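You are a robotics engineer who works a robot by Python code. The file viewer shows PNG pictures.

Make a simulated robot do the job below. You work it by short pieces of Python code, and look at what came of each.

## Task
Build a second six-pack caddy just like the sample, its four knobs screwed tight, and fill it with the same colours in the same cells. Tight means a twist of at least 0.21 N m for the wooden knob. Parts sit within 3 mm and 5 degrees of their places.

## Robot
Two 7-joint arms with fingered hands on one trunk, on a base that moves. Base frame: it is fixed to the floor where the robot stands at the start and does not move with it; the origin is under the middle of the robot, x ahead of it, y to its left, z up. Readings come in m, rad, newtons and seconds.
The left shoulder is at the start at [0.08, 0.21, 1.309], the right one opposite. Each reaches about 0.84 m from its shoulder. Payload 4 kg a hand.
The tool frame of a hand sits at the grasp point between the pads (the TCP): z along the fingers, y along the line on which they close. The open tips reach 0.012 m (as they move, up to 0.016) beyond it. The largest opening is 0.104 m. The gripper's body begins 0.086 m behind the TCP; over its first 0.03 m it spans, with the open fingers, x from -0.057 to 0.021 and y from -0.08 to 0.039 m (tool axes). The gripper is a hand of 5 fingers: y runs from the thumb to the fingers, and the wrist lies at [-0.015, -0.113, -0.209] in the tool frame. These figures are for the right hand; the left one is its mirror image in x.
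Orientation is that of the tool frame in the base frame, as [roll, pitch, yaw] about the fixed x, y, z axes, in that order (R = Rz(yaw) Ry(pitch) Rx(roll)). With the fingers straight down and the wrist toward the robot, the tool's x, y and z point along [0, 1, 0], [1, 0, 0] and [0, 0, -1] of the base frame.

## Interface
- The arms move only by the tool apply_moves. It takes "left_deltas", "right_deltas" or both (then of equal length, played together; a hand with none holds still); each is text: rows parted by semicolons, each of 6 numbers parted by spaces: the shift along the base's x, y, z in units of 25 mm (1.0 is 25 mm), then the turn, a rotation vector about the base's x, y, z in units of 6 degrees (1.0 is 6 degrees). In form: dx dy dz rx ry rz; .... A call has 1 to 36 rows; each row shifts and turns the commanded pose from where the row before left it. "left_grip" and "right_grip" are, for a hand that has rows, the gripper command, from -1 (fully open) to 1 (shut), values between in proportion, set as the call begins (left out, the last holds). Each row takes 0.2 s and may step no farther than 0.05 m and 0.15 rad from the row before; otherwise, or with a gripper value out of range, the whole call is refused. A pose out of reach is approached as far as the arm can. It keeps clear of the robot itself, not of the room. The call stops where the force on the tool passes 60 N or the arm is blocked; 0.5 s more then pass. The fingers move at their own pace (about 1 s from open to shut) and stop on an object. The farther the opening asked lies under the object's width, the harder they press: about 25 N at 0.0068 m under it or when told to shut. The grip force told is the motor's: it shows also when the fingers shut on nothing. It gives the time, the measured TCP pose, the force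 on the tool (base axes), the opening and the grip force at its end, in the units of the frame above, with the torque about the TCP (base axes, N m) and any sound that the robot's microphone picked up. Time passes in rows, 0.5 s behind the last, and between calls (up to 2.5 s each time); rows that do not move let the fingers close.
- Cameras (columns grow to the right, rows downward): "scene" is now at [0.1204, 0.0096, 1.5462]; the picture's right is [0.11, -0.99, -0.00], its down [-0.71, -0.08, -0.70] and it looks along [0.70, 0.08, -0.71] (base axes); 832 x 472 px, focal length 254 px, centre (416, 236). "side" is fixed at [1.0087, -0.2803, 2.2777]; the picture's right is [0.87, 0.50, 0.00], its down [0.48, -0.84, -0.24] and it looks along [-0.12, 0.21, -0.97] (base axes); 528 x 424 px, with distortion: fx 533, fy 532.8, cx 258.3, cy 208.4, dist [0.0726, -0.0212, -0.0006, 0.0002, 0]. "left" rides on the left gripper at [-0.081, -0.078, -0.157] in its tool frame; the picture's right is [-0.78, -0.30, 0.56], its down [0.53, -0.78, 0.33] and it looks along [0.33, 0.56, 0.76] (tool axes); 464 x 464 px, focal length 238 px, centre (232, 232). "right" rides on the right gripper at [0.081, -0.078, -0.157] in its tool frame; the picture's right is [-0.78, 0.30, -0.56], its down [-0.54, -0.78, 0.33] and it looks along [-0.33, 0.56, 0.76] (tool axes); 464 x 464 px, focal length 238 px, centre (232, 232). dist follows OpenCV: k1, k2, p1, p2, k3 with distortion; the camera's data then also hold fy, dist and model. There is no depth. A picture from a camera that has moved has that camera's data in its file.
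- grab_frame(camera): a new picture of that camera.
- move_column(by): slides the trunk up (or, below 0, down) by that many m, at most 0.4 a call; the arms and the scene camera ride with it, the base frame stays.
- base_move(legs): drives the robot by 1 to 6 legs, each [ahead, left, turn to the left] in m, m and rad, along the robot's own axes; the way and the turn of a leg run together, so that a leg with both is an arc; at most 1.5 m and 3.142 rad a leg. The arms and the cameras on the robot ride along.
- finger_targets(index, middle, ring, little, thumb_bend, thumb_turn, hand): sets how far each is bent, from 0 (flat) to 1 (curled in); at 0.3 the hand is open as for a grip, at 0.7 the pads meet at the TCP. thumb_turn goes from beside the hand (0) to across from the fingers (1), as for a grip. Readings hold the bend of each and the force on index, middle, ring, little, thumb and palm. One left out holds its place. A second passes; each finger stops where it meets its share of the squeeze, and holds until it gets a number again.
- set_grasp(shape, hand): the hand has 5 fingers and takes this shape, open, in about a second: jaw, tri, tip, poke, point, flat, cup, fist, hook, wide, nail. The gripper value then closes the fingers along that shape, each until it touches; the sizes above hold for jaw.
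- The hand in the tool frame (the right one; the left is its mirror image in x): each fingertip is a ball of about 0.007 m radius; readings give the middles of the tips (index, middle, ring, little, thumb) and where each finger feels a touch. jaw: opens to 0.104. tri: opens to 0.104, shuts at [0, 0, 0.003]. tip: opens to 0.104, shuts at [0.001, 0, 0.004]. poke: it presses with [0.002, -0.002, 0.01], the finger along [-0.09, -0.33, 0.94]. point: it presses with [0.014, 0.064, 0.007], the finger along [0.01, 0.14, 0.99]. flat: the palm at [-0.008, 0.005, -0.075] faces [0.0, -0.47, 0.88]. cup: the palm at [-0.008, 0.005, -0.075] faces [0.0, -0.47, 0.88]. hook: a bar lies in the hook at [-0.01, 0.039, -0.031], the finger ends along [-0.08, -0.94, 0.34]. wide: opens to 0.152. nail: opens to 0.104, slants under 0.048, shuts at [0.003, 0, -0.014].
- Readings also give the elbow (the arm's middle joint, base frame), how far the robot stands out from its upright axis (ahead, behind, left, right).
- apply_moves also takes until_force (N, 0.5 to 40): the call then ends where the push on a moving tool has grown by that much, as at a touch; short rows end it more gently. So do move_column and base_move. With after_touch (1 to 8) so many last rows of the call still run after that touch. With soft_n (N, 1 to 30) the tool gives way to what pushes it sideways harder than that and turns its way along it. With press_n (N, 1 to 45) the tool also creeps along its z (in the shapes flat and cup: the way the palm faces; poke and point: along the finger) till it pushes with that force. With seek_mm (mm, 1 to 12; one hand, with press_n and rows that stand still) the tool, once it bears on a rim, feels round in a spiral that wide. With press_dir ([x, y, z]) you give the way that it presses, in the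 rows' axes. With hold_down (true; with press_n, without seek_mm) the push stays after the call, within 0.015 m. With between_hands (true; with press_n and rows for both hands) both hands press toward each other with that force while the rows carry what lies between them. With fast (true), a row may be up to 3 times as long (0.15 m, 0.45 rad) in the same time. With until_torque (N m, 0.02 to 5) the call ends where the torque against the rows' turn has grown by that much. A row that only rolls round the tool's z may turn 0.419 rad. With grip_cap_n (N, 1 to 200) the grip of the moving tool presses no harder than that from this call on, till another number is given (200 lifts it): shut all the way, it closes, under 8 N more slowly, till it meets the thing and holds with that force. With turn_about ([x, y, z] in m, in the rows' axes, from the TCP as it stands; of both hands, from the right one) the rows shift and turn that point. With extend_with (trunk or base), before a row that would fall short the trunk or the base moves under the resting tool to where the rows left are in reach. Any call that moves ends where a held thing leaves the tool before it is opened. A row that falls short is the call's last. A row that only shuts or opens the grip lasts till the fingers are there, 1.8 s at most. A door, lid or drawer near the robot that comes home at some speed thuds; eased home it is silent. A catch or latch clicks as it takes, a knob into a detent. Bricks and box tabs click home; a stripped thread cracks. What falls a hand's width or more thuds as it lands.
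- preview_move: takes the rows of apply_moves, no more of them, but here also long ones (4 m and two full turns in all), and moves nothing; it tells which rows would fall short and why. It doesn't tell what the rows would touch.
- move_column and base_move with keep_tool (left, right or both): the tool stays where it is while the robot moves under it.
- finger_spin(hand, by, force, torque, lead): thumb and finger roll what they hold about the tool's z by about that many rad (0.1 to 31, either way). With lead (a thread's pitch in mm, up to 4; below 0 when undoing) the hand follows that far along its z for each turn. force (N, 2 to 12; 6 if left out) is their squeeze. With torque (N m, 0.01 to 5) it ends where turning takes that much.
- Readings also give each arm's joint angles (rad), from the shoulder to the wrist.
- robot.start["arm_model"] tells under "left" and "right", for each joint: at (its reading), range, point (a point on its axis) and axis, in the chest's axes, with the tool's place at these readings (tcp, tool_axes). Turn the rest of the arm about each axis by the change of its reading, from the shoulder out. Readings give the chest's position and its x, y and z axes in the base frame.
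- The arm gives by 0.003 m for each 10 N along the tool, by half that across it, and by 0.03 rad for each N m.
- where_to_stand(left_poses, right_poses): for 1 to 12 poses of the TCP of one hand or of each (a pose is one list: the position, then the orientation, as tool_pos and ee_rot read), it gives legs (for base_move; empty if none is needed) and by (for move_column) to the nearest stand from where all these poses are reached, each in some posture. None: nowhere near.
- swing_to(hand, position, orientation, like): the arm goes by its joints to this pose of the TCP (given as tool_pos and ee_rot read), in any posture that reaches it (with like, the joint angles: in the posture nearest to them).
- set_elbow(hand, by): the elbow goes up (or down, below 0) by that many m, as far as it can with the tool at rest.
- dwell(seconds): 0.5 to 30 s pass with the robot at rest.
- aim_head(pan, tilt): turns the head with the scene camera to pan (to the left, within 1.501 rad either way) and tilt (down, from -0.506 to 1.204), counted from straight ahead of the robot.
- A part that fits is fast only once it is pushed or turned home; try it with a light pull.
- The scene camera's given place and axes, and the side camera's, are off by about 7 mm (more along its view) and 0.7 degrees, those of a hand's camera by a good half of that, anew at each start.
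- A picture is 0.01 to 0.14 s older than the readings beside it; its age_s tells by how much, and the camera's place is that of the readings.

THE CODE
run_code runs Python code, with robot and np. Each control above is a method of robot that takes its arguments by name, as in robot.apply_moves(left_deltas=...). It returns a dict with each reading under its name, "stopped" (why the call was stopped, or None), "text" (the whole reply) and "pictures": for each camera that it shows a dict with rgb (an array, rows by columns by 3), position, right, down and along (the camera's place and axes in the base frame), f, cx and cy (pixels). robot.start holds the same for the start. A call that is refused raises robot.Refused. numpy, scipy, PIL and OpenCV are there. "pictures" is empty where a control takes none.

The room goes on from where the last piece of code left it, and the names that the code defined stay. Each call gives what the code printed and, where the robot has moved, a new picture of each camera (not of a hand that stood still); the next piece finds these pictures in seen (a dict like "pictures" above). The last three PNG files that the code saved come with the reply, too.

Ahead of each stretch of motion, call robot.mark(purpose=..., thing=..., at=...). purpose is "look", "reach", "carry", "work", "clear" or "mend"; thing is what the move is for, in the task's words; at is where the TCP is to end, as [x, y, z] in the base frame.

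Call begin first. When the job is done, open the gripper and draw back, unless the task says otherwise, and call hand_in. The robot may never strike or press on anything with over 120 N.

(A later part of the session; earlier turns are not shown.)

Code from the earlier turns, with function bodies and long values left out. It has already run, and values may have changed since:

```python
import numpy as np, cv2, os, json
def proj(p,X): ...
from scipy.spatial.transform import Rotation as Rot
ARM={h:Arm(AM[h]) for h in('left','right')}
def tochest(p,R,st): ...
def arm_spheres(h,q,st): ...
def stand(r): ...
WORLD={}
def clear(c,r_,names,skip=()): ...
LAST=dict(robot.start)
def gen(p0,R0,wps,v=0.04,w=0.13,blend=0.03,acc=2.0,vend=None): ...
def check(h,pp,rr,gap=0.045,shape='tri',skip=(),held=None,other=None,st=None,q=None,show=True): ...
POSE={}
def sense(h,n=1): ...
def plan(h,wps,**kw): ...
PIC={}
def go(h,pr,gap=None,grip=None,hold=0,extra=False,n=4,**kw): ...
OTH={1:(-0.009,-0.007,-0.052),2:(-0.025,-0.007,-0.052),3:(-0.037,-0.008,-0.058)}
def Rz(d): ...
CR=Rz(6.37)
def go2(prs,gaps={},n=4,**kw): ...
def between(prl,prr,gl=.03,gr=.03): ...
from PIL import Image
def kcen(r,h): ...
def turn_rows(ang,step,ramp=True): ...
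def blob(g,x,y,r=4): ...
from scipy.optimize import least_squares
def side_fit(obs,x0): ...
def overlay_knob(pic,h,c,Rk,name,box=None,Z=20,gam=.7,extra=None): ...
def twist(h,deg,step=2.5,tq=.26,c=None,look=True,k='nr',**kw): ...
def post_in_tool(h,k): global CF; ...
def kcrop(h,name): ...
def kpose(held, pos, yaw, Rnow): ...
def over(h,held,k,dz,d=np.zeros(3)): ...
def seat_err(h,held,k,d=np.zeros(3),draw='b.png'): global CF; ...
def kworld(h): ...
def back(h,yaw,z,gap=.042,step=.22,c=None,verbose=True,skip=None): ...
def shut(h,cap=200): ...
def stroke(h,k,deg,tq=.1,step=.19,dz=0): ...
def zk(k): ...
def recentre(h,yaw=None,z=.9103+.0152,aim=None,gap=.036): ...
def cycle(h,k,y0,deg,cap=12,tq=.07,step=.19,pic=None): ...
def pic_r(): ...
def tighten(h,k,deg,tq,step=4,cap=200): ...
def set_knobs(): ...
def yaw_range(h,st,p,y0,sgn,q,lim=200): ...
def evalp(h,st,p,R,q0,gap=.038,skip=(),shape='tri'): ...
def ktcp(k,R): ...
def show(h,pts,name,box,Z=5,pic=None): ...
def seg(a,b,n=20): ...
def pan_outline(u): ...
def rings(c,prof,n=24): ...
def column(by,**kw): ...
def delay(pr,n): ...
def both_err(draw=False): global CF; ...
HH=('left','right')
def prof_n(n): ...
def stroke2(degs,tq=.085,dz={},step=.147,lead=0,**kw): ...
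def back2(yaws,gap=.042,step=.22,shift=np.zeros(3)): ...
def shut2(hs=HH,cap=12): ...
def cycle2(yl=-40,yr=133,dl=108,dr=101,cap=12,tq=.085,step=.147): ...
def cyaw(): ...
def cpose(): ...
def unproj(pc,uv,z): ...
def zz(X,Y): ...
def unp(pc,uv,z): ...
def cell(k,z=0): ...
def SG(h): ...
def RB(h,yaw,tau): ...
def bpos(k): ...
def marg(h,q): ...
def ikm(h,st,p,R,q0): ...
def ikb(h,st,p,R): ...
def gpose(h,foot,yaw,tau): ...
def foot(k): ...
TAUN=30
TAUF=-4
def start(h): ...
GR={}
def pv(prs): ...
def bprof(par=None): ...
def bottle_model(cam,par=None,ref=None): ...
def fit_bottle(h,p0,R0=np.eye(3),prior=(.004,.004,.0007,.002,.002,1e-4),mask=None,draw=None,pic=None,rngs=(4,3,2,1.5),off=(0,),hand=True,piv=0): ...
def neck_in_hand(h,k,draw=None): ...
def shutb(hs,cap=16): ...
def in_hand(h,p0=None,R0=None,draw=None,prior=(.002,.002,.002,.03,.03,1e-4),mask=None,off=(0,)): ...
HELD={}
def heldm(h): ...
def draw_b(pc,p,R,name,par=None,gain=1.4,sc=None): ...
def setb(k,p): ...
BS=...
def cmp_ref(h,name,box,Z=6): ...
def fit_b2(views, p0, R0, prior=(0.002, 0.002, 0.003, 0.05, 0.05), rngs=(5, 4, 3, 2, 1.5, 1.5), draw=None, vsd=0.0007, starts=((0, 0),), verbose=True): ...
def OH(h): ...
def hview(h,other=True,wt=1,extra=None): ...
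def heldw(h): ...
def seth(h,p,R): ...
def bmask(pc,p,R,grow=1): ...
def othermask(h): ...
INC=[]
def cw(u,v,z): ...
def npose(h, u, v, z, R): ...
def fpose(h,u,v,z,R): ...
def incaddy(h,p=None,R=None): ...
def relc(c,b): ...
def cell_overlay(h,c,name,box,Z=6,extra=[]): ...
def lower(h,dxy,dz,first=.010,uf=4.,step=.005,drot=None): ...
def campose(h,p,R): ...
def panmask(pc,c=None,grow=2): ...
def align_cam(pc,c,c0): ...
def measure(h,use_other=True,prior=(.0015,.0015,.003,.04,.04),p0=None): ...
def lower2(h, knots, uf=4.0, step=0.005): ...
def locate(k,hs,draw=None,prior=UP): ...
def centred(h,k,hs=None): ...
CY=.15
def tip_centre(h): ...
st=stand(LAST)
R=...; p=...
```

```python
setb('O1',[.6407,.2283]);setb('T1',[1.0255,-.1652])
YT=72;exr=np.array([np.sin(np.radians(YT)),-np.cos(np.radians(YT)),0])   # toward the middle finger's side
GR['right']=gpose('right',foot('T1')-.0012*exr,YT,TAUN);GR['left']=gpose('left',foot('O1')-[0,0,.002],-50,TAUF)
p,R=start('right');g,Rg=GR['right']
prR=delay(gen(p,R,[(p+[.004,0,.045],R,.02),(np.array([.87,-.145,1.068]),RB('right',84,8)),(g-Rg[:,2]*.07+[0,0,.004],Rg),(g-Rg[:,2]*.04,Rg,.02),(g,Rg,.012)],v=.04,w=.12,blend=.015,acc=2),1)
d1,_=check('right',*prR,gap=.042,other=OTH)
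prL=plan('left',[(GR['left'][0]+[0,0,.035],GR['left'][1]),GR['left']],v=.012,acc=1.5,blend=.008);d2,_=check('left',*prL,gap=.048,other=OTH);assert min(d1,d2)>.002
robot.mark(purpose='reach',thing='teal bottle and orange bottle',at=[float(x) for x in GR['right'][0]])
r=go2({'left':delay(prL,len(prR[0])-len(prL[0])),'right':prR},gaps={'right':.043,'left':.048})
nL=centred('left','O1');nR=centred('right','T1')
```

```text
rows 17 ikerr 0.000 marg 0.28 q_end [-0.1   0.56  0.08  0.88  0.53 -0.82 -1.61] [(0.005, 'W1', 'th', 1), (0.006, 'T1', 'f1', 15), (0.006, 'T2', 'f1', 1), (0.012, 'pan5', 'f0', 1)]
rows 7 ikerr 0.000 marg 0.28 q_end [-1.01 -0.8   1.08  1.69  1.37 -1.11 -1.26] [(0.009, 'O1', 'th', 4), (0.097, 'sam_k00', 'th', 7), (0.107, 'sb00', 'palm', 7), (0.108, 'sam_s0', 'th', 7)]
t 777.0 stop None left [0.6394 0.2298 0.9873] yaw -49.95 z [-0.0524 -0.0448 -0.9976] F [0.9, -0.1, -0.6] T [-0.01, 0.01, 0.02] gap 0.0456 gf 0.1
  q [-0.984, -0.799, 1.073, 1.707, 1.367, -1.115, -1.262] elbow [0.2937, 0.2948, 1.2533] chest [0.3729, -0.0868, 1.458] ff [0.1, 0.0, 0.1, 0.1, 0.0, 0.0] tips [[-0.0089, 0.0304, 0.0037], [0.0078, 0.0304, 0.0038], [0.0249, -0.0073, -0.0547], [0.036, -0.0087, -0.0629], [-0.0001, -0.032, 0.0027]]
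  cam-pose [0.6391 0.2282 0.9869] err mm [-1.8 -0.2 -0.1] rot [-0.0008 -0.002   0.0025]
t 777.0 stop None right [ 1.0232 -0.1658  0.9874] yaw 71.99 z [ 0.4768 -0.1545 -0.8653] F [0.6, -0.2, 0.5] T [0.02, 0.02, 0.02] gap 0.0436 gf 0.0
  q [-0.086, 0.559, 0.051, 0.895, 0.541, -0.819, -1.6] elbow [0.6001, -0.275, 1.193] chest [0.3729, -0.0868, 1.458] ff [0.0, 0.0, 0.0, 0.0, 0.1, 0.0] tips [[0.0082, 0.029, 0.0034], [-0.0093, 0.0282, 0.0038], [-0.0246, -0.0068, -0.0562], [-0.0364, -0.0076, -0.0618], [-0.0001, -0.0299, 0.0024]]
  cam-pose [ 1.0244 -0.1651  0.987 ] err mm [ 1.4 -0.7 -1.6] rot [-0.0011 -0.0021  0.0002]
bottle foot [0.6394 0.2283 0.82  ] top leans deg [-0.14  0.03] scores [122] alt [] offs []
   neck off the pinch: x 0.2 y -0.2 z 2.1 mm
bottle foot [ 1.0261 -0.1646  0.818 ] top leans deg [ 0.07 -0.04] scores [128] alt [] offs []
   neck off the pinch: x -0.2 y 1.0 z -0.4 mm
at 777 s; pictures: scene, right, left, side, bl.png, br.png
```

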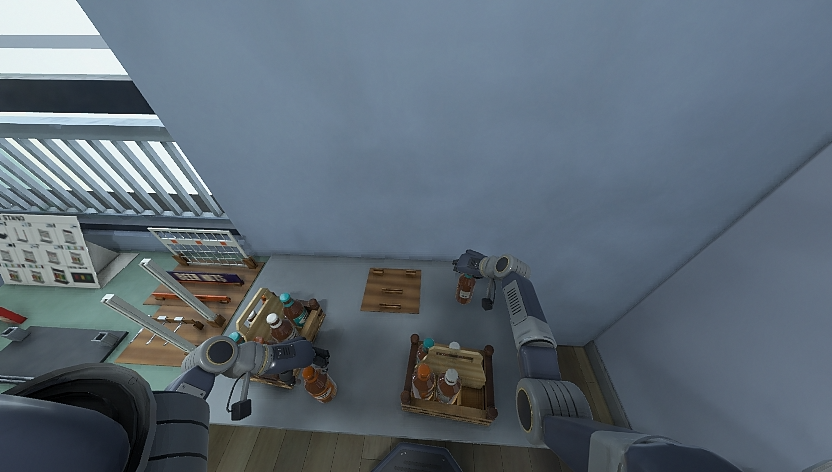

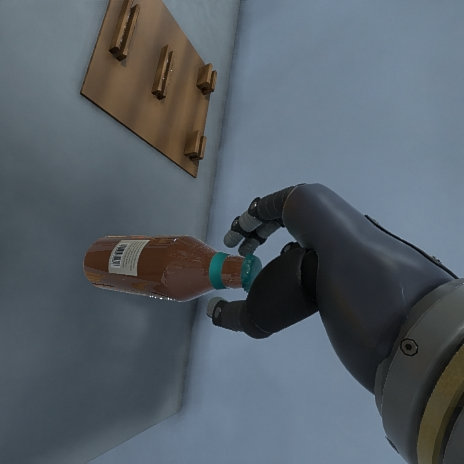

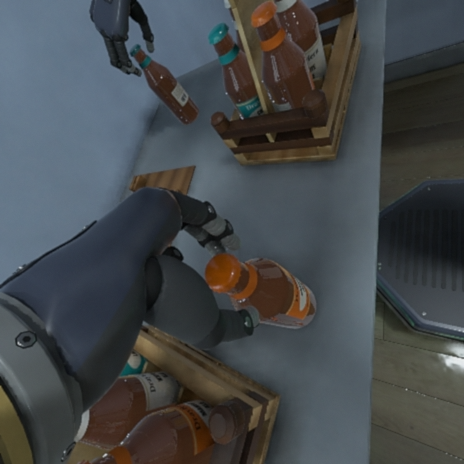

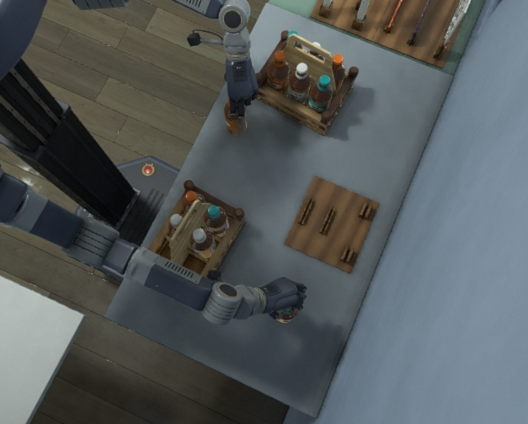

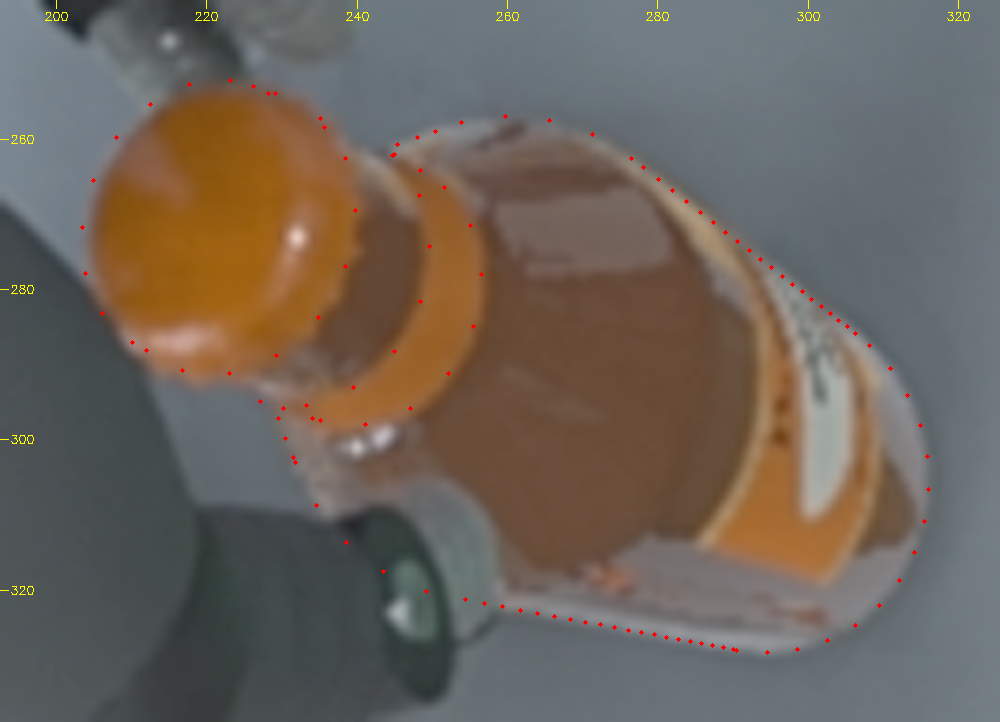

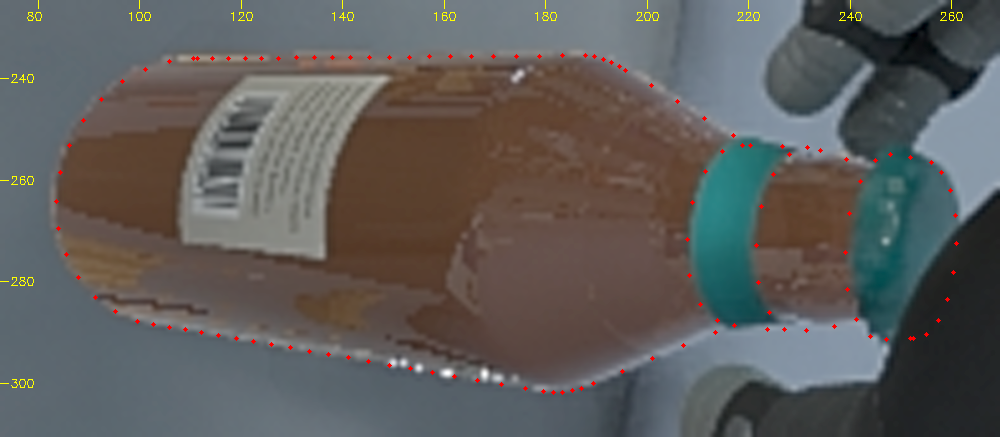

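```python
setb('O1',nL[:2]);setb('T1',nR[:2])
r=shutb(('right',),16)
seth('right',foot('T1')-[0,0,.003],np.eye(3));del WORLD['T1']
RP=RB('right',90+CY,30);p,R=start('right')
eR=npose('right',-.0375,-.0665,.091,RP)
prR=gen(p,R,[(p+[-.004,0,.04],R,.02),npose('right',.20,-.12,.10,RB('right',78,30)),npose('right',.06,-.175,.120,RB('right',85,30)),npose('right',-.06,-.172,.126,RP),npose('right',-.062,-.10,.126,RP),(*npose('right',-.054,-.070,.116,RP),.02),(*eR,.011)],v=.033,blend=.022,acc=3)
d1,_=check('right',*prR,gap=.02,held=heldm('right'),other=OTH)
for i in range(6,len(prR[0])): print(i,incaddy('right',prR[0][i],prR[1][i].as_matrix())[1],clear(heldm('right')[0]@prR[1][i].as_matrix().T+prR[0][i],heldm('right')[1],['h']*len(BS))[:2])
pv({'right':prR})
```

```text
shut 778.3 None
right gap 0.0251 gf 11.2 ff [3.8, 3.4, 0.0, 0.1, 7.5, 0.1] F [-0.4, -0.3, -0.5] 
   tips [[0.009, 0.0193, 0.0031], [-0.0095, 0.0173, 0.0036], [-0.0004, -0.0186, 0.0025]] touch [[0.0072, 0.0161, 0.0046], [-0.0055, 0.0129, 0.003], None, None, [0.0, -0.0146, 0.0021]]
   neck in tool mm [0.5 1.1 4.1] foot in tool [ 83.9   1.1 147.7]
rows 24 ikerr 0.000 marg 0.12 q_end [ 0.26 -0.5  -0.08  2.26  0.69 -1.41 -1.89] [(0.004, 'pan0', 'held', 24), (0.004, 'pan1', 'held', 24), (0.004, 'pan2', 'held', 24), (0.004, 'pan3', 'held', 24)]
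6 [239.5 -89.6 236.8] [(0.121, 'Kfr', 'h'), (0.122, 'sl5', 'h')]
7 [ 218.2 -106.   252.5] [(0.098, 'Kfr', 'h'), (0.101, 'sl6', 'h')]
8 [ 194.5 -121.3  265.4] [(0.075, 'Kfr', 'h'), (0.08, 'sl6', 'h')]
9 [ 166.3 -133.2  270.8] [(0.05, 'Kfr', 'h'), (0.057, 'sl6', 'h')]
10 [ 137.5 -144.5  274.9] [(0.029, 'Kfr', 'h'), (0.04, 'sl6', 'h')]
11 [ 108.8 -155.8  279. ] [(0.02, 'Kfr', 'h'), (0.032, 'Pfr', 'h')]
12 [  80.  -167.1  283.1] [(0.024, 'Kfr', 'h'), (0.036, 'Pfr', 'h')]
13 [  49.9 -174.1  286.4] [(0.035, 'Kfr', 'h'), (0.047, 'Pfr', 'h')]
14 [  18.8 -174.   288.1] [(0.05, 'Kfr', 'h'), (0.05, 'sl6', 'h')]
15 [ -12.3 -173.2  289.6] [(0.05, 'pan1', 'h'), (0.051, 'sl6', 'h')]
16 [ -43.4 -172.   291.2] [(0.039, 'Knr', 'h'), (0.051, 'Pnr', 'h')]
17 [ -60.6 -149.5  292. ] [(0.024, 'Knr', 'h'), (0.037, 'Pnr', 'h')]
18 [ -61.4 -118.4  291.9] [(0.024, 'Knr', 'h'), (0.034, 'pan1', 'h')]
19 [-59.4 -92.7 288.8] [(0.021, 'Knr', 'h'), (0.026, 'pan1', 'h')]
20 [-53.8 -76.6 281.3] [(0.013, 'Knr', 'h'), (0.019, 'W2', 'h')]
21 [-48.2 -70.1 273.2] [(0.011, 'Knr', 'h'), (0.011, 'W2', 'h')]
22 [-43.  -67.7 265.3] [(0.008, 'W2', 'h'), (0.009, 'pan4', 'h')]
23 [-39.3 -66.9 259.7] [(0.006, 'pan0', 'h'), (0.006, 'pan1', 'h')]
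24 [-37.5 -66.5 257. ] [(0.004, 'pan0', 'h'), (0.004, 'pan1', 'h')]
24 every row is in reach
right fingertips at the last pose, as now bent (base frame): [[0.675, -0.171, 1.086], [0.69, -0.175, 1.095], [0.674, -0.199, 1.155], [0.681, -0.2, 1.167], [0.682, -0.21, 1.091]]
at 778 s; pictures: scene, right, side
```

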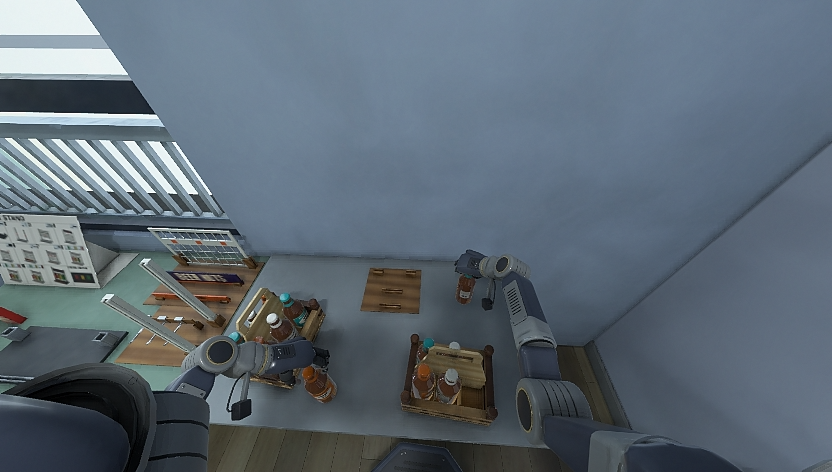

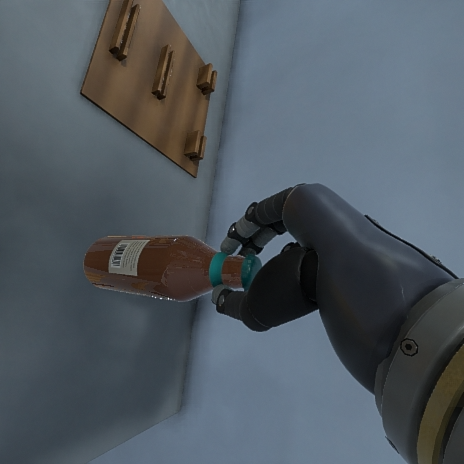

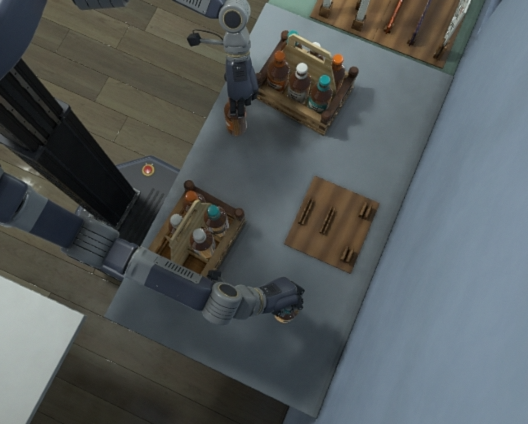

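```python
p,R=start('right')
prR=gen(p,R,[(p+[-.004,-.002,.04],R,.02),npose('right',.19,-.135,.104,RB('right',78,30)),npose('right',.06,-.183,.122,RB('right',85,30)),npose('right',-.06,-.172,.126,RP),npose('right',-.062,-.10,.126,RP),(*npose('right',-.054,-.070,.116,RP),.02),(*eR,.011)],v=.033,blend=.022,acc=3)
d1,_=check('right',*prR,gap=.02,held=heldm('right'),other=OTH);assert d1>.002
robot.mark(purpose='carry',thing='teal bottle',at=[float(x) for x in eR[0]-[0,0,.091]])
r=go('right',delay(prR,1),extra=True);PIC['left']=sense('left',4);print(tip_centre('right'))
cs,b,f,n=measure('right',use_other=False)
cell_overlay('right',cs['right'],'k.png',(0,170,174,350),5)
```

```text
rows 24 ikerr 0.000 marg 0.11 q_end [ 0.27 -0.5  -0.08  2.26  0.69 -1.41 -1.89] [(0.004, 'pan0', 'held', 24), (0.004, 'pan1', 'held', 24), (0.004, 'pan2', 'held', 24), (0.004, 'pan3', 'held', 24)]
t 783.7 stop None right [ 0.6803 -0.1911  1.0932] yaw 90.16 z [ 0.4977  0.0049 -0.8673] F [0.0, 0.4, -4.1] T [0.01, -0.02, 0.0] gap 0.0214 gf 16.0
  q [0.26, -0.504, -0.07, 2.269, 0.698, -1.412, -1.895] elbow [0.3052, -0.262, 1.2046] chest [0.3723, -0.0868, 1.4573] ff [7.6, 6.6, 0.0, 0.0, 13.1, 0.1] tips [[0.0086, 0.0195, 0.0043], [-0.0091, 0.0155, 0.0036], [-0.0253, -0.0048, -0.0642], [-0.0371, -0.0043, -0.0698], [-0.0002, -0.0178, 0.003]]
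  cam-pose [ 0.6797 -0.192   1.0929] yaw 90.13 err mm [-1.7 -0.5 -0.3] rot [ 0.0051  0.0012 -0.0003]
(array([ 0.002 ,  0.0008, -0.0011]), np.float64(0.018976883860863537))
    176 [ 0.7189 -0.1247  0.8332] [-0.0294  0.0396  0.1762]
frame [ 0.7188 -0.1248  0.8332] [-0.0945  0.1179  0.157 ] scores [173]
bottle foot [ 0.6866 -0.192   0.9219] top leans deg [-1.6   1.08] scores [128, 128, 128, 127, 127] alt [[-0.0, -0.0, 0.0], [-0.0, -0.0, 0.0]] offs []
   neck in tool mm [0.5 3.  5.5] foot in tool [ 79.3  -1.  151.6]
in caddy: foot [-32.5 -67.3  88.5] neck [-37.5 -64.4 254.4]
at 784 s; pictures: scene, right, side, fr.png, br.png, k.png
```

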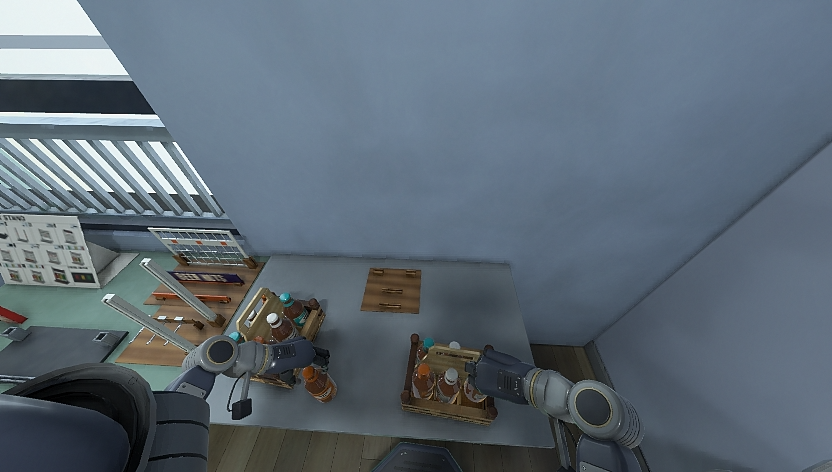

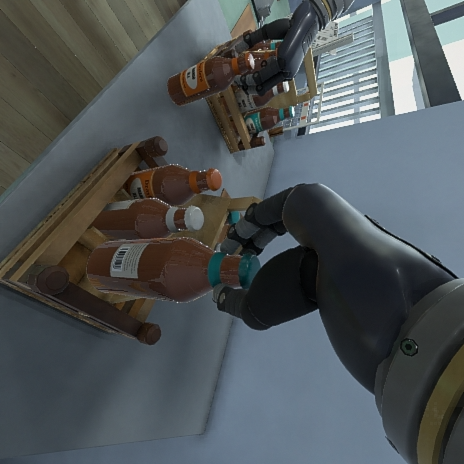

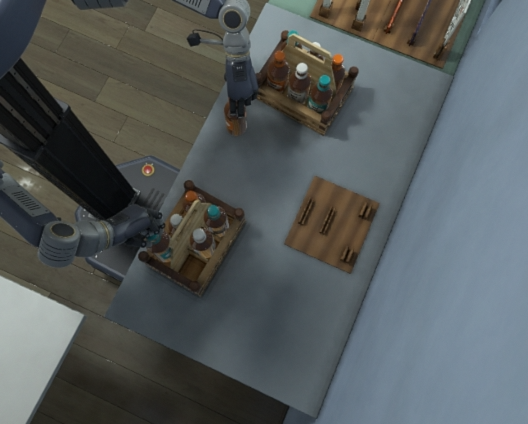

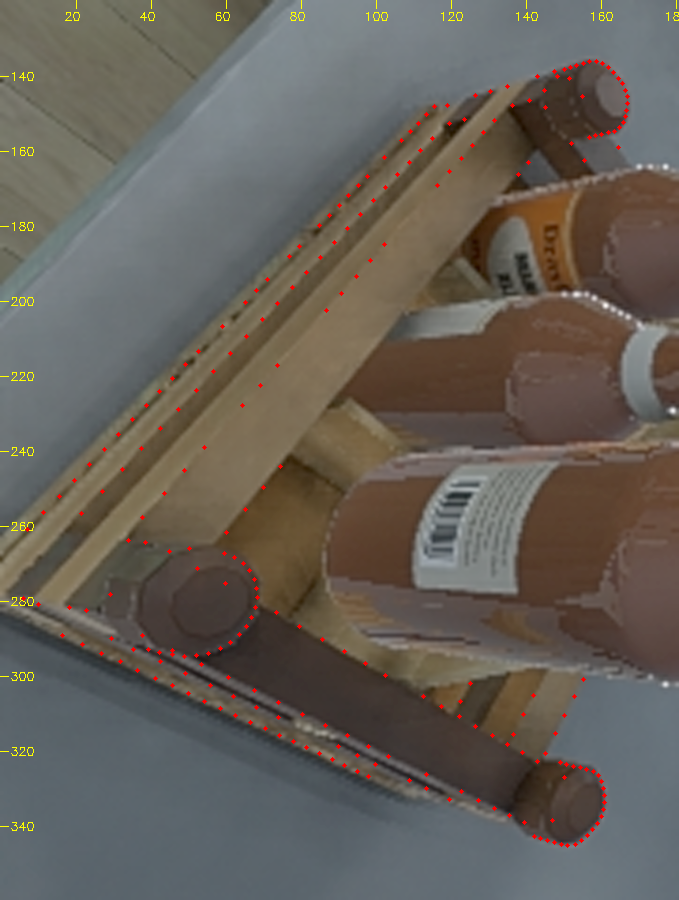

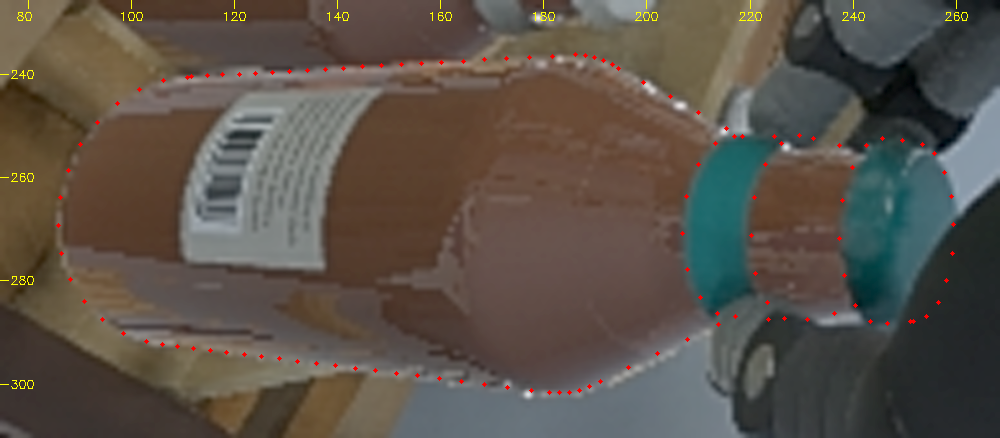

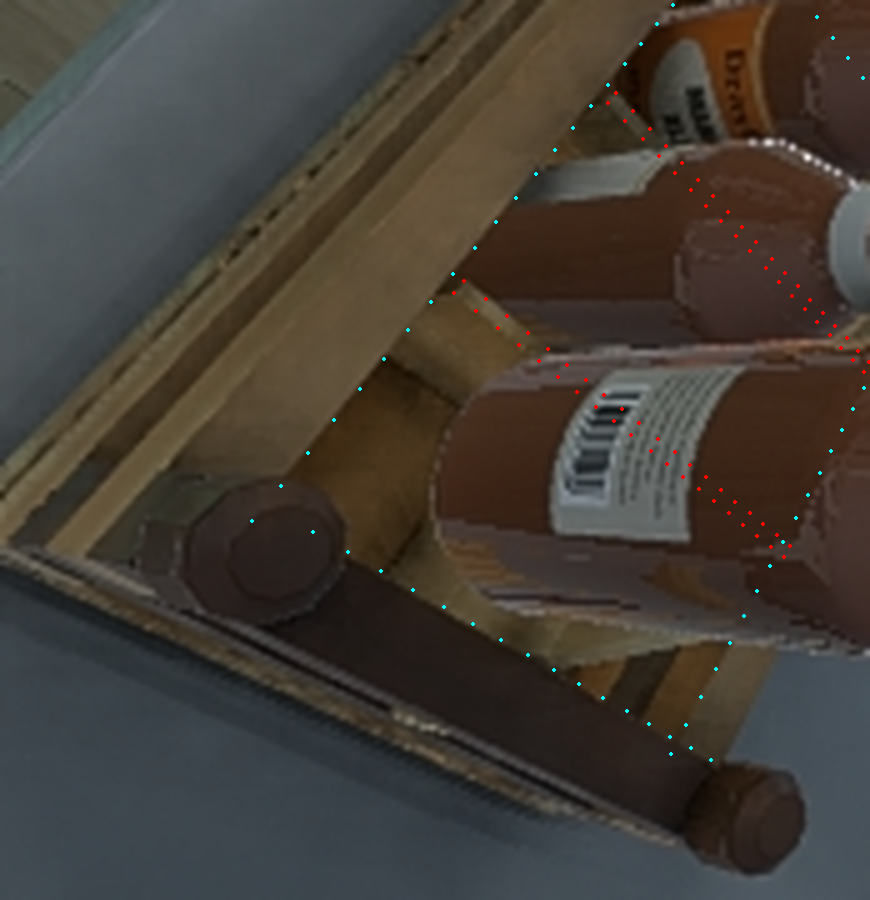

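```python
robot.mark(purpose='carry',thing='teal bottle',at=[float(x) for x in POSE['right'][0]-[0,0,.09]])
r=lower2('right',[(.008,.0006,.0006),(.036,.001,.0004),(.072,.002,-.0012),(.099,.002,-.0012)])
for h in HH: Image.fromarray(np.asarray(PIC[h]['rgb']).astype(np.uint8)).resize((928,928),Image.BICUBIC).save(h[0]+'.png')
```

```text
t 788.3 stop stopped in row 20 (right hand): the force on the tool changed by as much as was asked; the commanded pose now lies on the row's line, as far along as the tool got right [ 0.6816 -0.1919  1.0014] yaw 90.07 z [ 0.5003  0.0048 -0.8658] F [0.5, 0.4, -2.7] T [0.0, 0.02, 0.0] gap 0.0219 gf 16.3
  q [0.239, -0.531, -0.042, 1.97, 0.777, -1.173, -2.126] elbow [0.2942, -0.2603, 1.2051] chest [0.3723, -0.0868, 1.4573] ff [8.1, 6.9, 0.0, 0.0, 13.4, 0.0] tips [[0.0086, 0.0195, 0.0043], [-0.0091, 0.0155, 0.0036], [-0.0253, -0.0048, -0.0642], [-0.0371, -0.0043, -0.0698], [-0.0002, -0.0178, 0.003]]
  went mm [  2.3  -0.9 -92.4] foot, neck (array([-31.5, -69.1,  -2.8]), array([-36.1, -65.9, 163.1]))
at 788 s; pictures: scene, right, side, l.png, r.png
```

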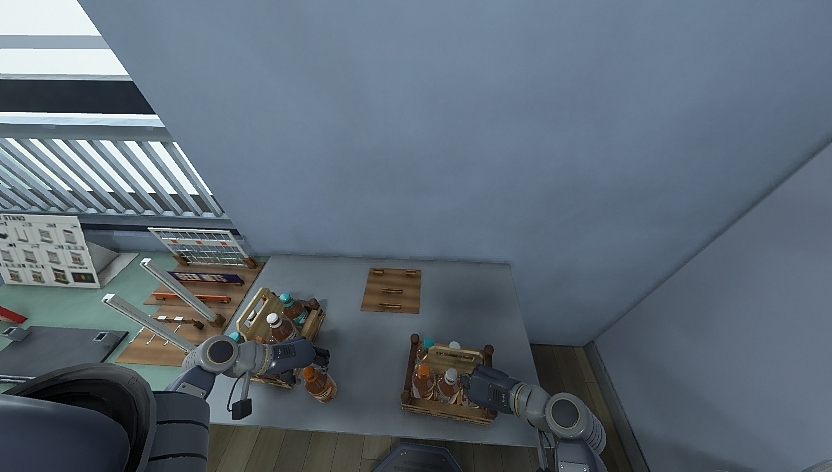

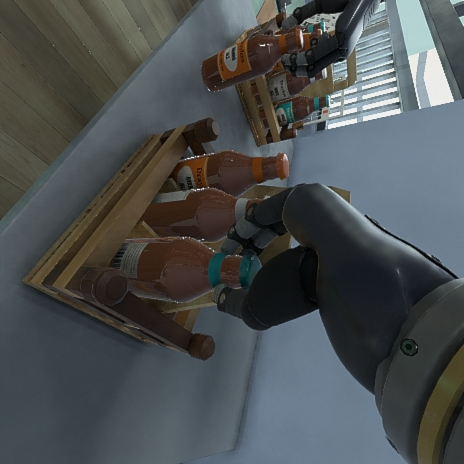

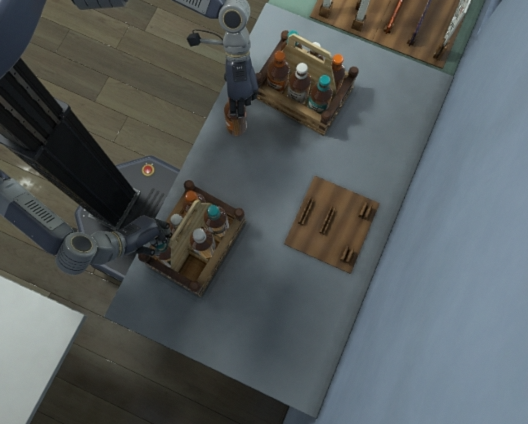

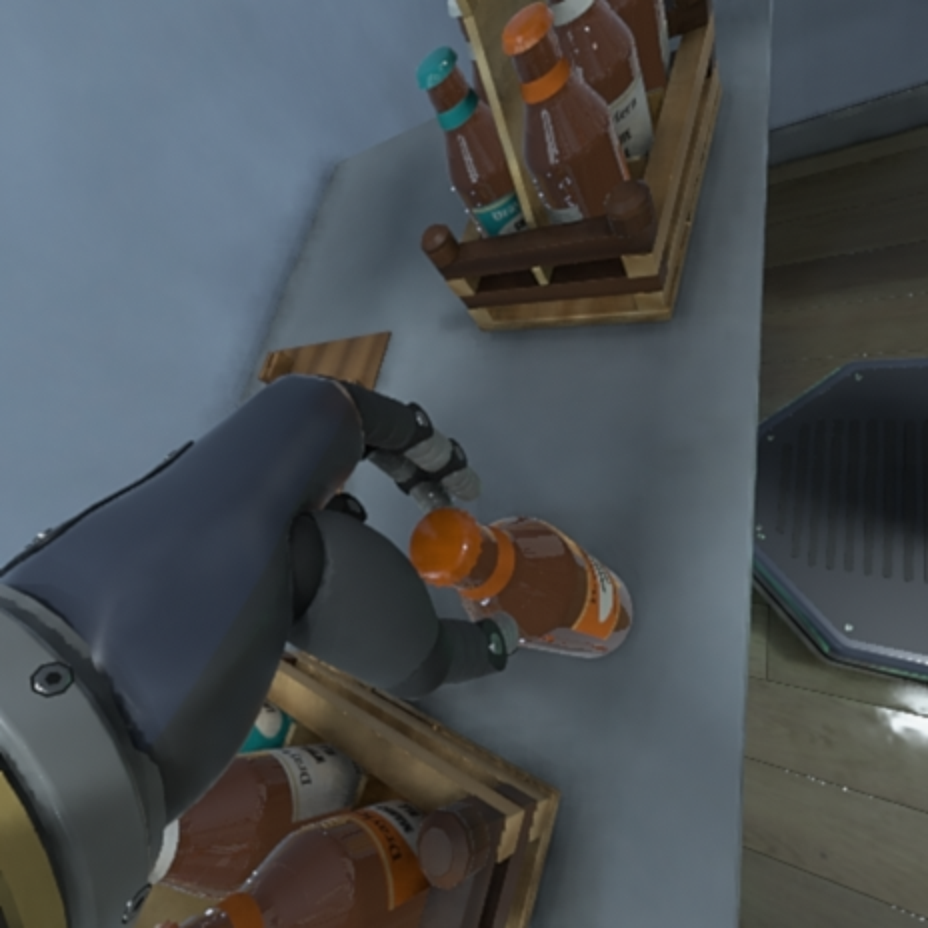

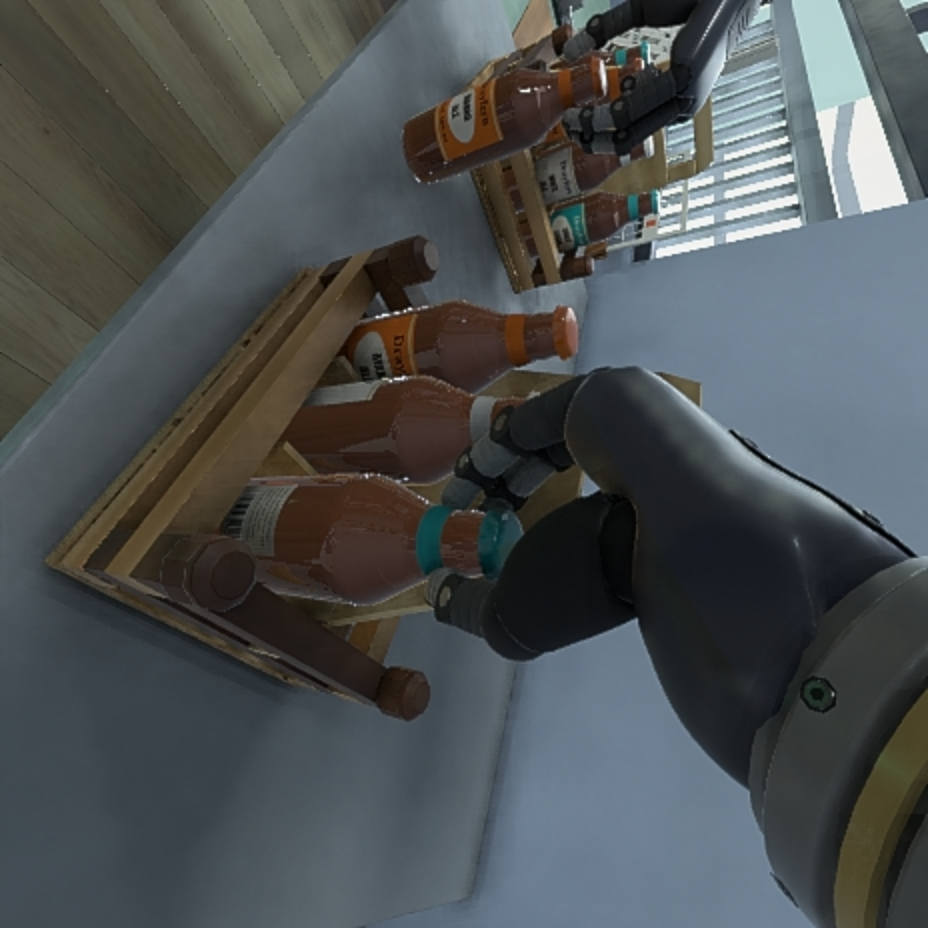

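```python
setb('T1',cell('NR'));INC.append('T1');HR=HELD.pop('right')
robot.mark(purpose='reach',thing='orange bottle',at=[float(x) for x in POSE['left'][0]])
r=shutb(('left',),16)
seth('left',foot('O1')-[0,0,.002],np.eye(3));del WORLD['O1'];print(tip_centre('left'))
RF=RB('left',-90+CY,-4.5);p,R=start('left')
eL=npose('left',.0365,-.0715,.091,RF)
prL=gen(p,R,[(p+[.003,0,.04],R,.02),npose('left',.02,.29,.10,RB('left',-55,-4)),npose('left',.155,.13,.11,RB('left',-68,-4)),npose('left',.15,-.06,.12,RB('left',-85,-4)),(*npose('left',.075,-.073,.119,RF),.02),(*npose('left',.048,-.072,.110,RF),.014),(*eL,.010)],v=.034,blend=.02,acc=3)
d1,_=check('left',*prL,gap=.02,held=heldm('left'),other=OTH)
for i in range(6,len(prL[0])): print(i,incaddy('left',prL[0][i],prL[1][i].as_matrix())[1],clear(heldm('left')[0]@prL[1][i].as_matrix().T+prL[0][i],heldm('left')[1],['h']*len(BS))[:2])
p,R=start('right');eRR=(np.array([.76,-.41,1.07]),RB('right',88,12))
prR=delay(gen(p,R,[(p-R[:,2]*.056-[0,.002,0],R,.02),(np.array([.68,-.30,1.065]),RB('right',90,26)),eRR],v=.035,blend=.02,acc=2),1)
d2,_=check('right',*prR,gap=.042,other=OTH);between(delay(prL,1),prR);pv({'left':prL,'right':prR})
print(np.round(proj(campose('right',*eRR),np.array([cell('FR',.09),cell('FR',.25),cell('NR',0),cell('FL',.18)]))))
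```

```text
shut 790.0 None
left gap 0.0216 gf 10.8 ff [5.1, 5.3, 0.0, 0.0, 9.7, 0.1] F [0.1, -1.3, -0.1] 
   tips [[-0.0088, 0.0164, 0.0038], [0.0085, 0.017, 0.0034], [0.0, -0.0192, 0.0028]] touch [[-0.0067, 0.0124, 0.005], [0.0069, 0.0132, 0.0044], None, None, [0.0009, -0.0143, 0.003]]
   neck in tool mm [ 0.6 -0.4  2.8] foot in tool [ 12.   -0.8 168.4]
(array([ 0.0002, -0.0002, -0.    ]), np.float64(0.018999165155567817))
rows 29 ikerr 0.619 marg 0.02 q_end [-1.85 -0.67  1.57  1.83  0.98 -1.19 -0.36] [(0.001, 'pan0', 'held', 29), (0.001, 'pan1', 'held', 29), (0.002, 'pan2', 'held', 29), (0.002, 'pan3', 'held', 29)]
6 [-11.4 310.1 242. ] [(0.123, 'sample', 'h'), (0.133, 'sam_s0', 'h')]
7 [ 11.3 295.3 259. ] [(0.141, 'sample', 'h'), (0.147, 'sl7', 'h')]
8 [ 33.5 274.  267. ] [(0.127, 'Kfl', 'h'), (0.127, 'sl7', 'h')]
9 [ 54.2 249.5 268.5] [(0.099, 'Kfl', 'h'), (0.103, 'sl7', 'h')]
10 [ 74.8 225.1 270.1] [(0.073, 'Kfl', 'h'), (0.08, 'sl7', 'h')]
11 [ 95.5 200.6 271.6] [(0.05, 'Kfl', 'h'), (0.059, 'sl7', 'h')]
12 [116.1 176.1 273.1] [(0.035, 'Kfl', 'h'), (0.044, 'sl7', 'h')]
13 [136.7 151.6 274.6] [(0.032, 'Kfl', 'h'), (0.042, 'sl7', 'h')]
14 [152.9 124.4 276.3] [(0.037, 'Kfl', 'h'), (0.048, 'Pfl', 'h')]
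15 [154.   92.5 278. ] [(0.039, 'Kfl', 'h'), (0.05, 'sl7', 'h')]
16 [153.2  60.5 279.7] [(0.051, 'Kfl', 'h'), (0.058, 'T2', 'h')]
17 [152.3  28.5 281.3] [(0.06, 'W1', 'h'), (0.063, 'T2', 'h')]
18 [151.5  -3.5 283. ] [(0.056, 'W1', 'h'), (0.067, 'sl5', 'h')]
19 [150.6 -35.4 284.7] [(0.06, 'W1', 'h'), (0.066, 'Kfr', 'h')]
20 [140.5 -59.7 285.8] [(0.044, 'Kfr', 'h'), (0.055, 'sl6', 'h')]
21 [122.4 -64.8 285.6] [(0.031, 'Kfr', 'h'), (0.043, 'Pfr', 'h')]
22 [103.9 -68.  285.4] [(0.021, 'Kfr', 'h'), (0.033, 'Pfr', 'h')]
23 [ 85.3 -71.  284.8] [(0.017, 'Kfr', 'h'), (0.025, 'W1', 'h')]
24 [ 69.3 -72.3 282.3] [(0.014, 'Kfr', 'h'), (0.019, 'W1', 'h')]
25 [ 56.9 -72.3 277.9] [(0.011, 'Kfr', 'h'), (0.014, 'W1', 'h')]
26 [ 47.4 -72.  271.1] [(0.01, 'Kfr', 'h'), (0.012, 'W1', 'h')]
27 [ 41.2 -71.7 264.8] [(0.006, 'pan1', 'h'), (0.006, 'pan2', 'h')]
28 [ 38.  -71.6 259.5] [(0.003, 'pan0', 'h'), (0.003, 'pan1', 'h')]
29 [ 36.5 -71.5 257. ] [(0.001, 'pan0', 'h'), (0.001, 'pan1', 'h')]
rows 13 ikerr 0.057 marg 0.02 q_end [ 0.71  0.32  0.06  1.57  0.69 -1.99 -2.04] [(0.004, 'T1', 'f1', 3), (0.005, 'W2', 'f1', 1), (0.016, 'pan3', 'f1', 1), (0.016, 'pan4', 'f1', 1)]
between arms 0.104
29 every row is in reach
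left fingertips at the last pose, as now bent (base frame): [[0.748, -0.211, 1.09], [0.765, -0.212, 1.089], [0.787, -0.188, 1.152], [0.797, -0.187, 1.156], [0.757, -0.175, 1.09]]
right fingertips at the last pose, as now bent (base frame): [[0.753, -0.39, 1.065], [0.771, -0.394, 1.07], [0.771, -0.415, 1.139], [0.782, -0.415, 1.147], [0.761, -0.429, 1.068]]
[[204. 165.]
 [284. 115.]
 [146. 158.]
 [262.  95.]]
at 790 s; pictures: scene, left, side
```

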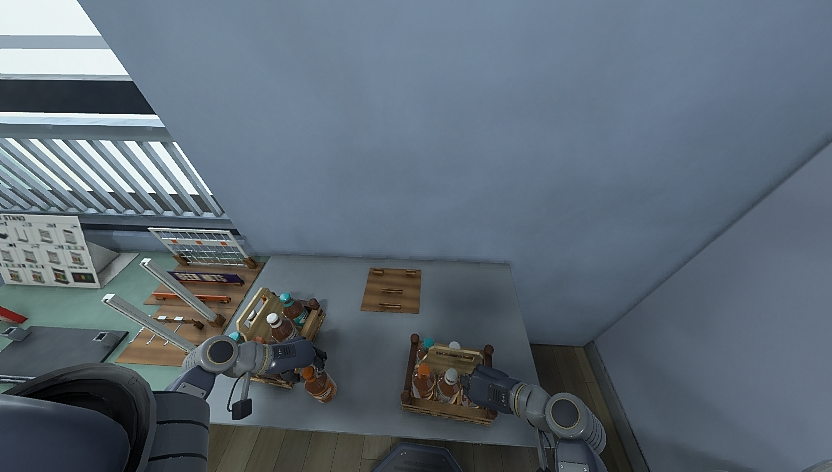

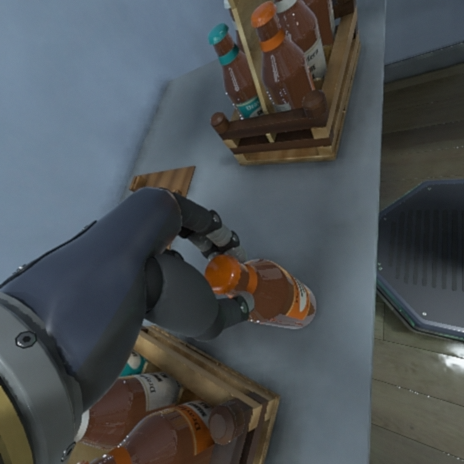

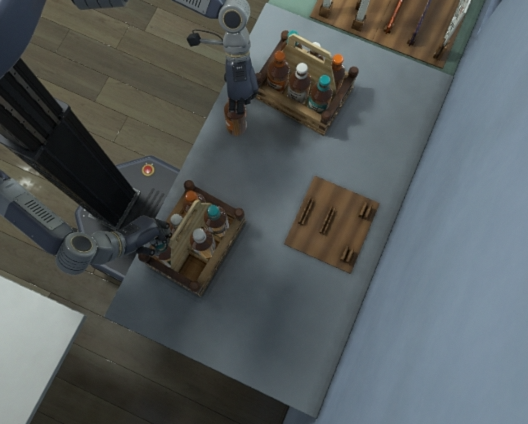

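```python
def check2(h,pp,rr,gap,held=None):
    st=stand(LAST);q=np.array(LAST[h+'_joint angles']);mid=ARM[h].rng.mean(1);half=(ARM[h].rng[:,1]-ARM[h].rng[:,0])/2;worst={};em=0;mg=9;els=[]
    for i in range(1,len(pp)):
        R=rr[i].as_matrix();tp,tR=tochest(pp[i],R,st)
        for k in range(6):
            x=(q-mid)/half;qref=q-1.5*np.sign(x)*np.maximum(0,np.abs(x)-.8)*half
            q,e,ps=ARM[h].ik(tp,tR,q,qref,n=16,k0=.5)
        em=max(em,e);mg=min(mg,marg(h,q).min());els.append(np.round(Rot.from_euler('z',st[2]).apply(ps[3])+[st[0],st[1],st[3]],2).tolist())
        c2,r2,n2=arm_spheres(h,q,st)
        for d,k,n in clear(c2,r2,n2):
            if k not in worst or d<worst[k][0]: worst[k]=(d,k,n,i)
    print(h,'err %.3f marg %.2f'%(em,mg),np.round(q,2),sorted(worst.values())[:3],els[::4])
check2('left',*prL,.02)
p,R=start('right');eRR=(np.array([.79,-.39,1.055]),RB('right',86,26))
prR=delay(gen(p,R,[(p-R[:,2]*.056-[0,.002,0],R,.02),(np.array([.685,-.30,1.06]),RB('right',90,30)),eRR],v=.035,blend=.02,acc=2),1)
d2,_=check('right',*prR,gap=.042,other=OTH);between(delay(prL,1),prR);pv({'left':prL,'right':prR})
print(np.round(proj(campose('right',*eRR),np.array([cell('FR',.09),cell('FR',.25),cell('NR',0),cell('FL',.18)]))))
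```

```text
left err 0.619 marg 0.02 [-1.85 -0.67  1.57  1.83  0.98 -1.19 -0.36] [(0.127, 'samplepan', 'wrist', 1), (0.158, 'sb00', 'wrist', 1), (0.175, 'samplepan2', 'wrist', 1)] [[0.3, 0.3, 1.26], [0.34, 0.32, 1.25], [0.46, 0.35, 1.25], [0.48, 0.38, 1.3], [0.48, 0.38, 1.29], [0.47, 0.37, 1.28], [0.47, 0.34, 1.25], [0.46, 0.31, 1.22]]
rows 13 ikerr 0.000 marg 0.14 q_end [ 0.31  0.2   0.51  1.63  0.7  -1.87 -2.22] [(0.004, 'T1', 'f1', 3), (0.005, 'W2', 'f1', 1), (0.016, 'pan3', 'f1', 1), (0.016, 'pan4', 'f1', 1)]
between arms 0.089
29 every row is in reach
left fingertips at the last pose, as now bent (base frame): [[0.748, -0.211, 1.09], [0.765, -0.212, 1.089], [0.787, -0.188, 1.152], [0.797, -0.187, 1.156], [0.757, -0.175, 1.09]]
right fingertips at the last pose, as now bent (base frame): [[0.786, -0.37, 1.048], [0.801, -0.374, 1.057], [0.784, -0.394, 1.125], [0.793, -0.394, 1.135], [0.791, -0.408, 1.053]]
[[180. 133.]
 [287.  91.]
 [104. 109.]
 [256.  61.]]
at 790 s; pictures: scene, side
```

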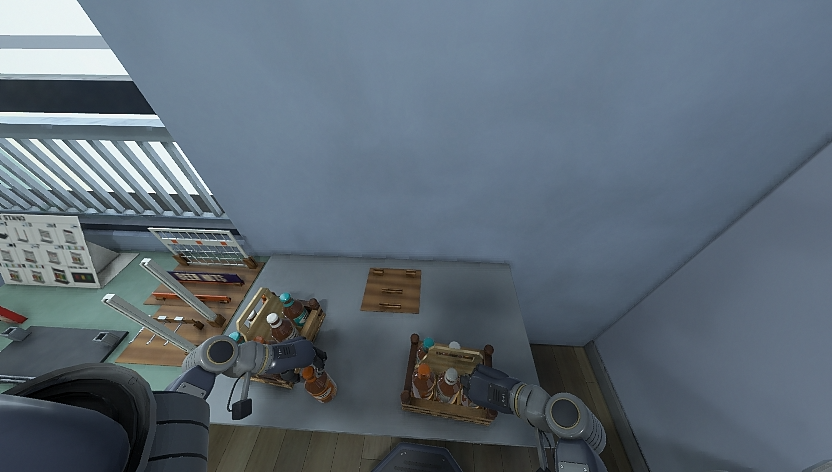

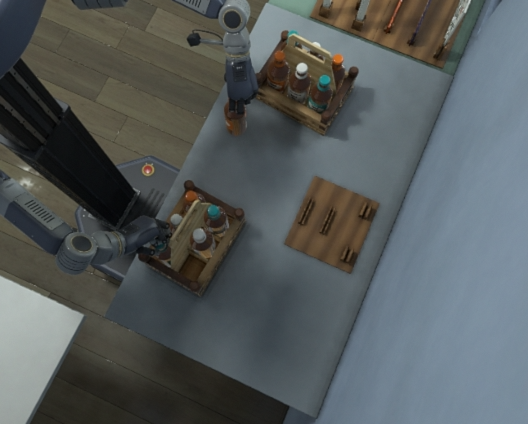

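```python
def ikb2(h,tp,tR,q0,wl=.02):
    A=ARM[h];lo,hi=A.rng[:,0]+.02,A.rng[:,1]-.02
    def f(q):
        t,Rt,ps,ax=A.fk(q);near=np.maximum(0,.3-np.minimum(q-lo,hi-q))
        return np.concatenate([(tp-t)*100,30*Rot.from_matrix(tR@Rt.T).as_rotvec(),.05*(q-q0),wl*near*5])
    s=least_squares(f,np.clip(q0,lo+1e-4,hi-1e-4),bounds=(lo,hi));t,Rt,ps,ax=A.fk(s.x);return s.x,np.linalg.norm(tp-t),ps
def check3(h,pp,rr,wl=.02):
    st=stand(LAST);q=np.array(LAST[h+'_joint angles']);w=(9,)
    for i in range(1,len(pp)):
        q1,e,ps=ikb2(h,*tochest(pp[i],rr[i].as_matrix(),st),q,wl);c=clear(*arm_spheres(h,q1,st))[0];w=min(w,c)
        if i%2==0 or np.abs(q1-q).max()>.25: print(i,'%.4f'%e,'dq %.2f'%np.abs(q1-q).max(),np.round(q1,2),np.round(Rot.from_euler('z',st[2]).apply(ps[3])+[st[0],st[1],st[3]],2),c)
        q=q1
    return w
print(check3('left',*prL,wl=.01))
```

```text
2 0.0000 dq 0.03 [-1.   -0.82  1.1   1.75  1.37 -1.14 -1.22] [0.29 0.3  1.26] (0.134, 'samplepan', 'wrist')
4 0.0000 dq 0.10 [-1.11 -0.83  1.2   1.83  1.36 -1.19 -1.07] [0.31 0.32 1.26] (0.154, 'samplepan', 'wrist')
6 0.0000 dq 0.14 [-1.38 -0.83  1.37  1.85  1.34 -1.23 -0.89] [0.37 0.34 1.26] (0.183, 'samplepan', 'wrist')
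8 0.0000 dq 0.15 [-1.68 -0.85  1.52  1.8   1.34 -1.25 -0.74] [0.43 0.35 1.26] (0.216, 'samplepan', 'fore')
10 0.0166 dq 0.03 [-1.85 -0.82  1.57  1.76  1.3  -1.2  -0.71] [0.47 0.35 1.25] (0.213, 'samplepan', 'fore')
12 0.0562 dq 0.07 [-1.85 -0.69  1.57  1.79  1.2  -1.16 -0.77] [0.46 0.32 1.23] (0.215, 'samplepan', 'fore')
14 0.0940 dq 0.10 [-1.85 -0.51  1.57  1.8   1.07 -1.14 -0.84] [0.45 0.28 1.2 ] (0.23, 'samplepan', 'fore')
16 0.1132 dq 0.17 [-1.85 -0.19  1.57  1.84  0.79 -1.23 -0.95] [0.43 0.19 1.16] (0.201, 'pan5', 'wrist')
17 0.0000 dq 1.09 [-0.76  0.82  0.87  1.22  0.04 -1.73 -1.31] [ 0.59 -0.02  1.24] (0.148, 'pan5', 'elbow')
18 0.0000 dq 0.07 [-0.79  0.86  0.85  1.15  0.04 -1.7  -1.3 ] [ 0.59 -0.03  1.25] (0.151, 'pan5', 'elbow')
20 0.0000 dq 0.04 [-0.85  0.91  0.81  1.04  0.03 -1.64 -1.28] [ 0.59 -0.05  1.26] (0.158, 'pan5', 'elbow')
22 0.0000 dq 0.07 [-0.94  0.84  0.83  1.17  0.06 -1.7  -1.26] [ 0.56 -0.05  1.25] (0.16, 'pan5', 'fore')
24 0.0000 dq 0.06 [-1.04  0.77  0.84  1.29  0.09 -1.74 -1.24] [ 0.54 -0.05  1.23] (0.157, 'pan5', 'fore')
26 0.0000 dq 0.03 [-1.11  0.7   0.86  1.37  0.13 -1.73 -1.22] [ 0.52 -0.04  1.22] (0.153, 'pan5', 'fore')
28 0.0000 dq 0.02 [-1.14  0.66  0.88  1.38  0.15 -1.7  -1.21] [ 0.51 -0.03  1.21] (0.146, 'pan5', 'fore')
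(0.127, 'samplepan', 'wrist')
at 790 s; pictures: none, as the robot has not moved
```

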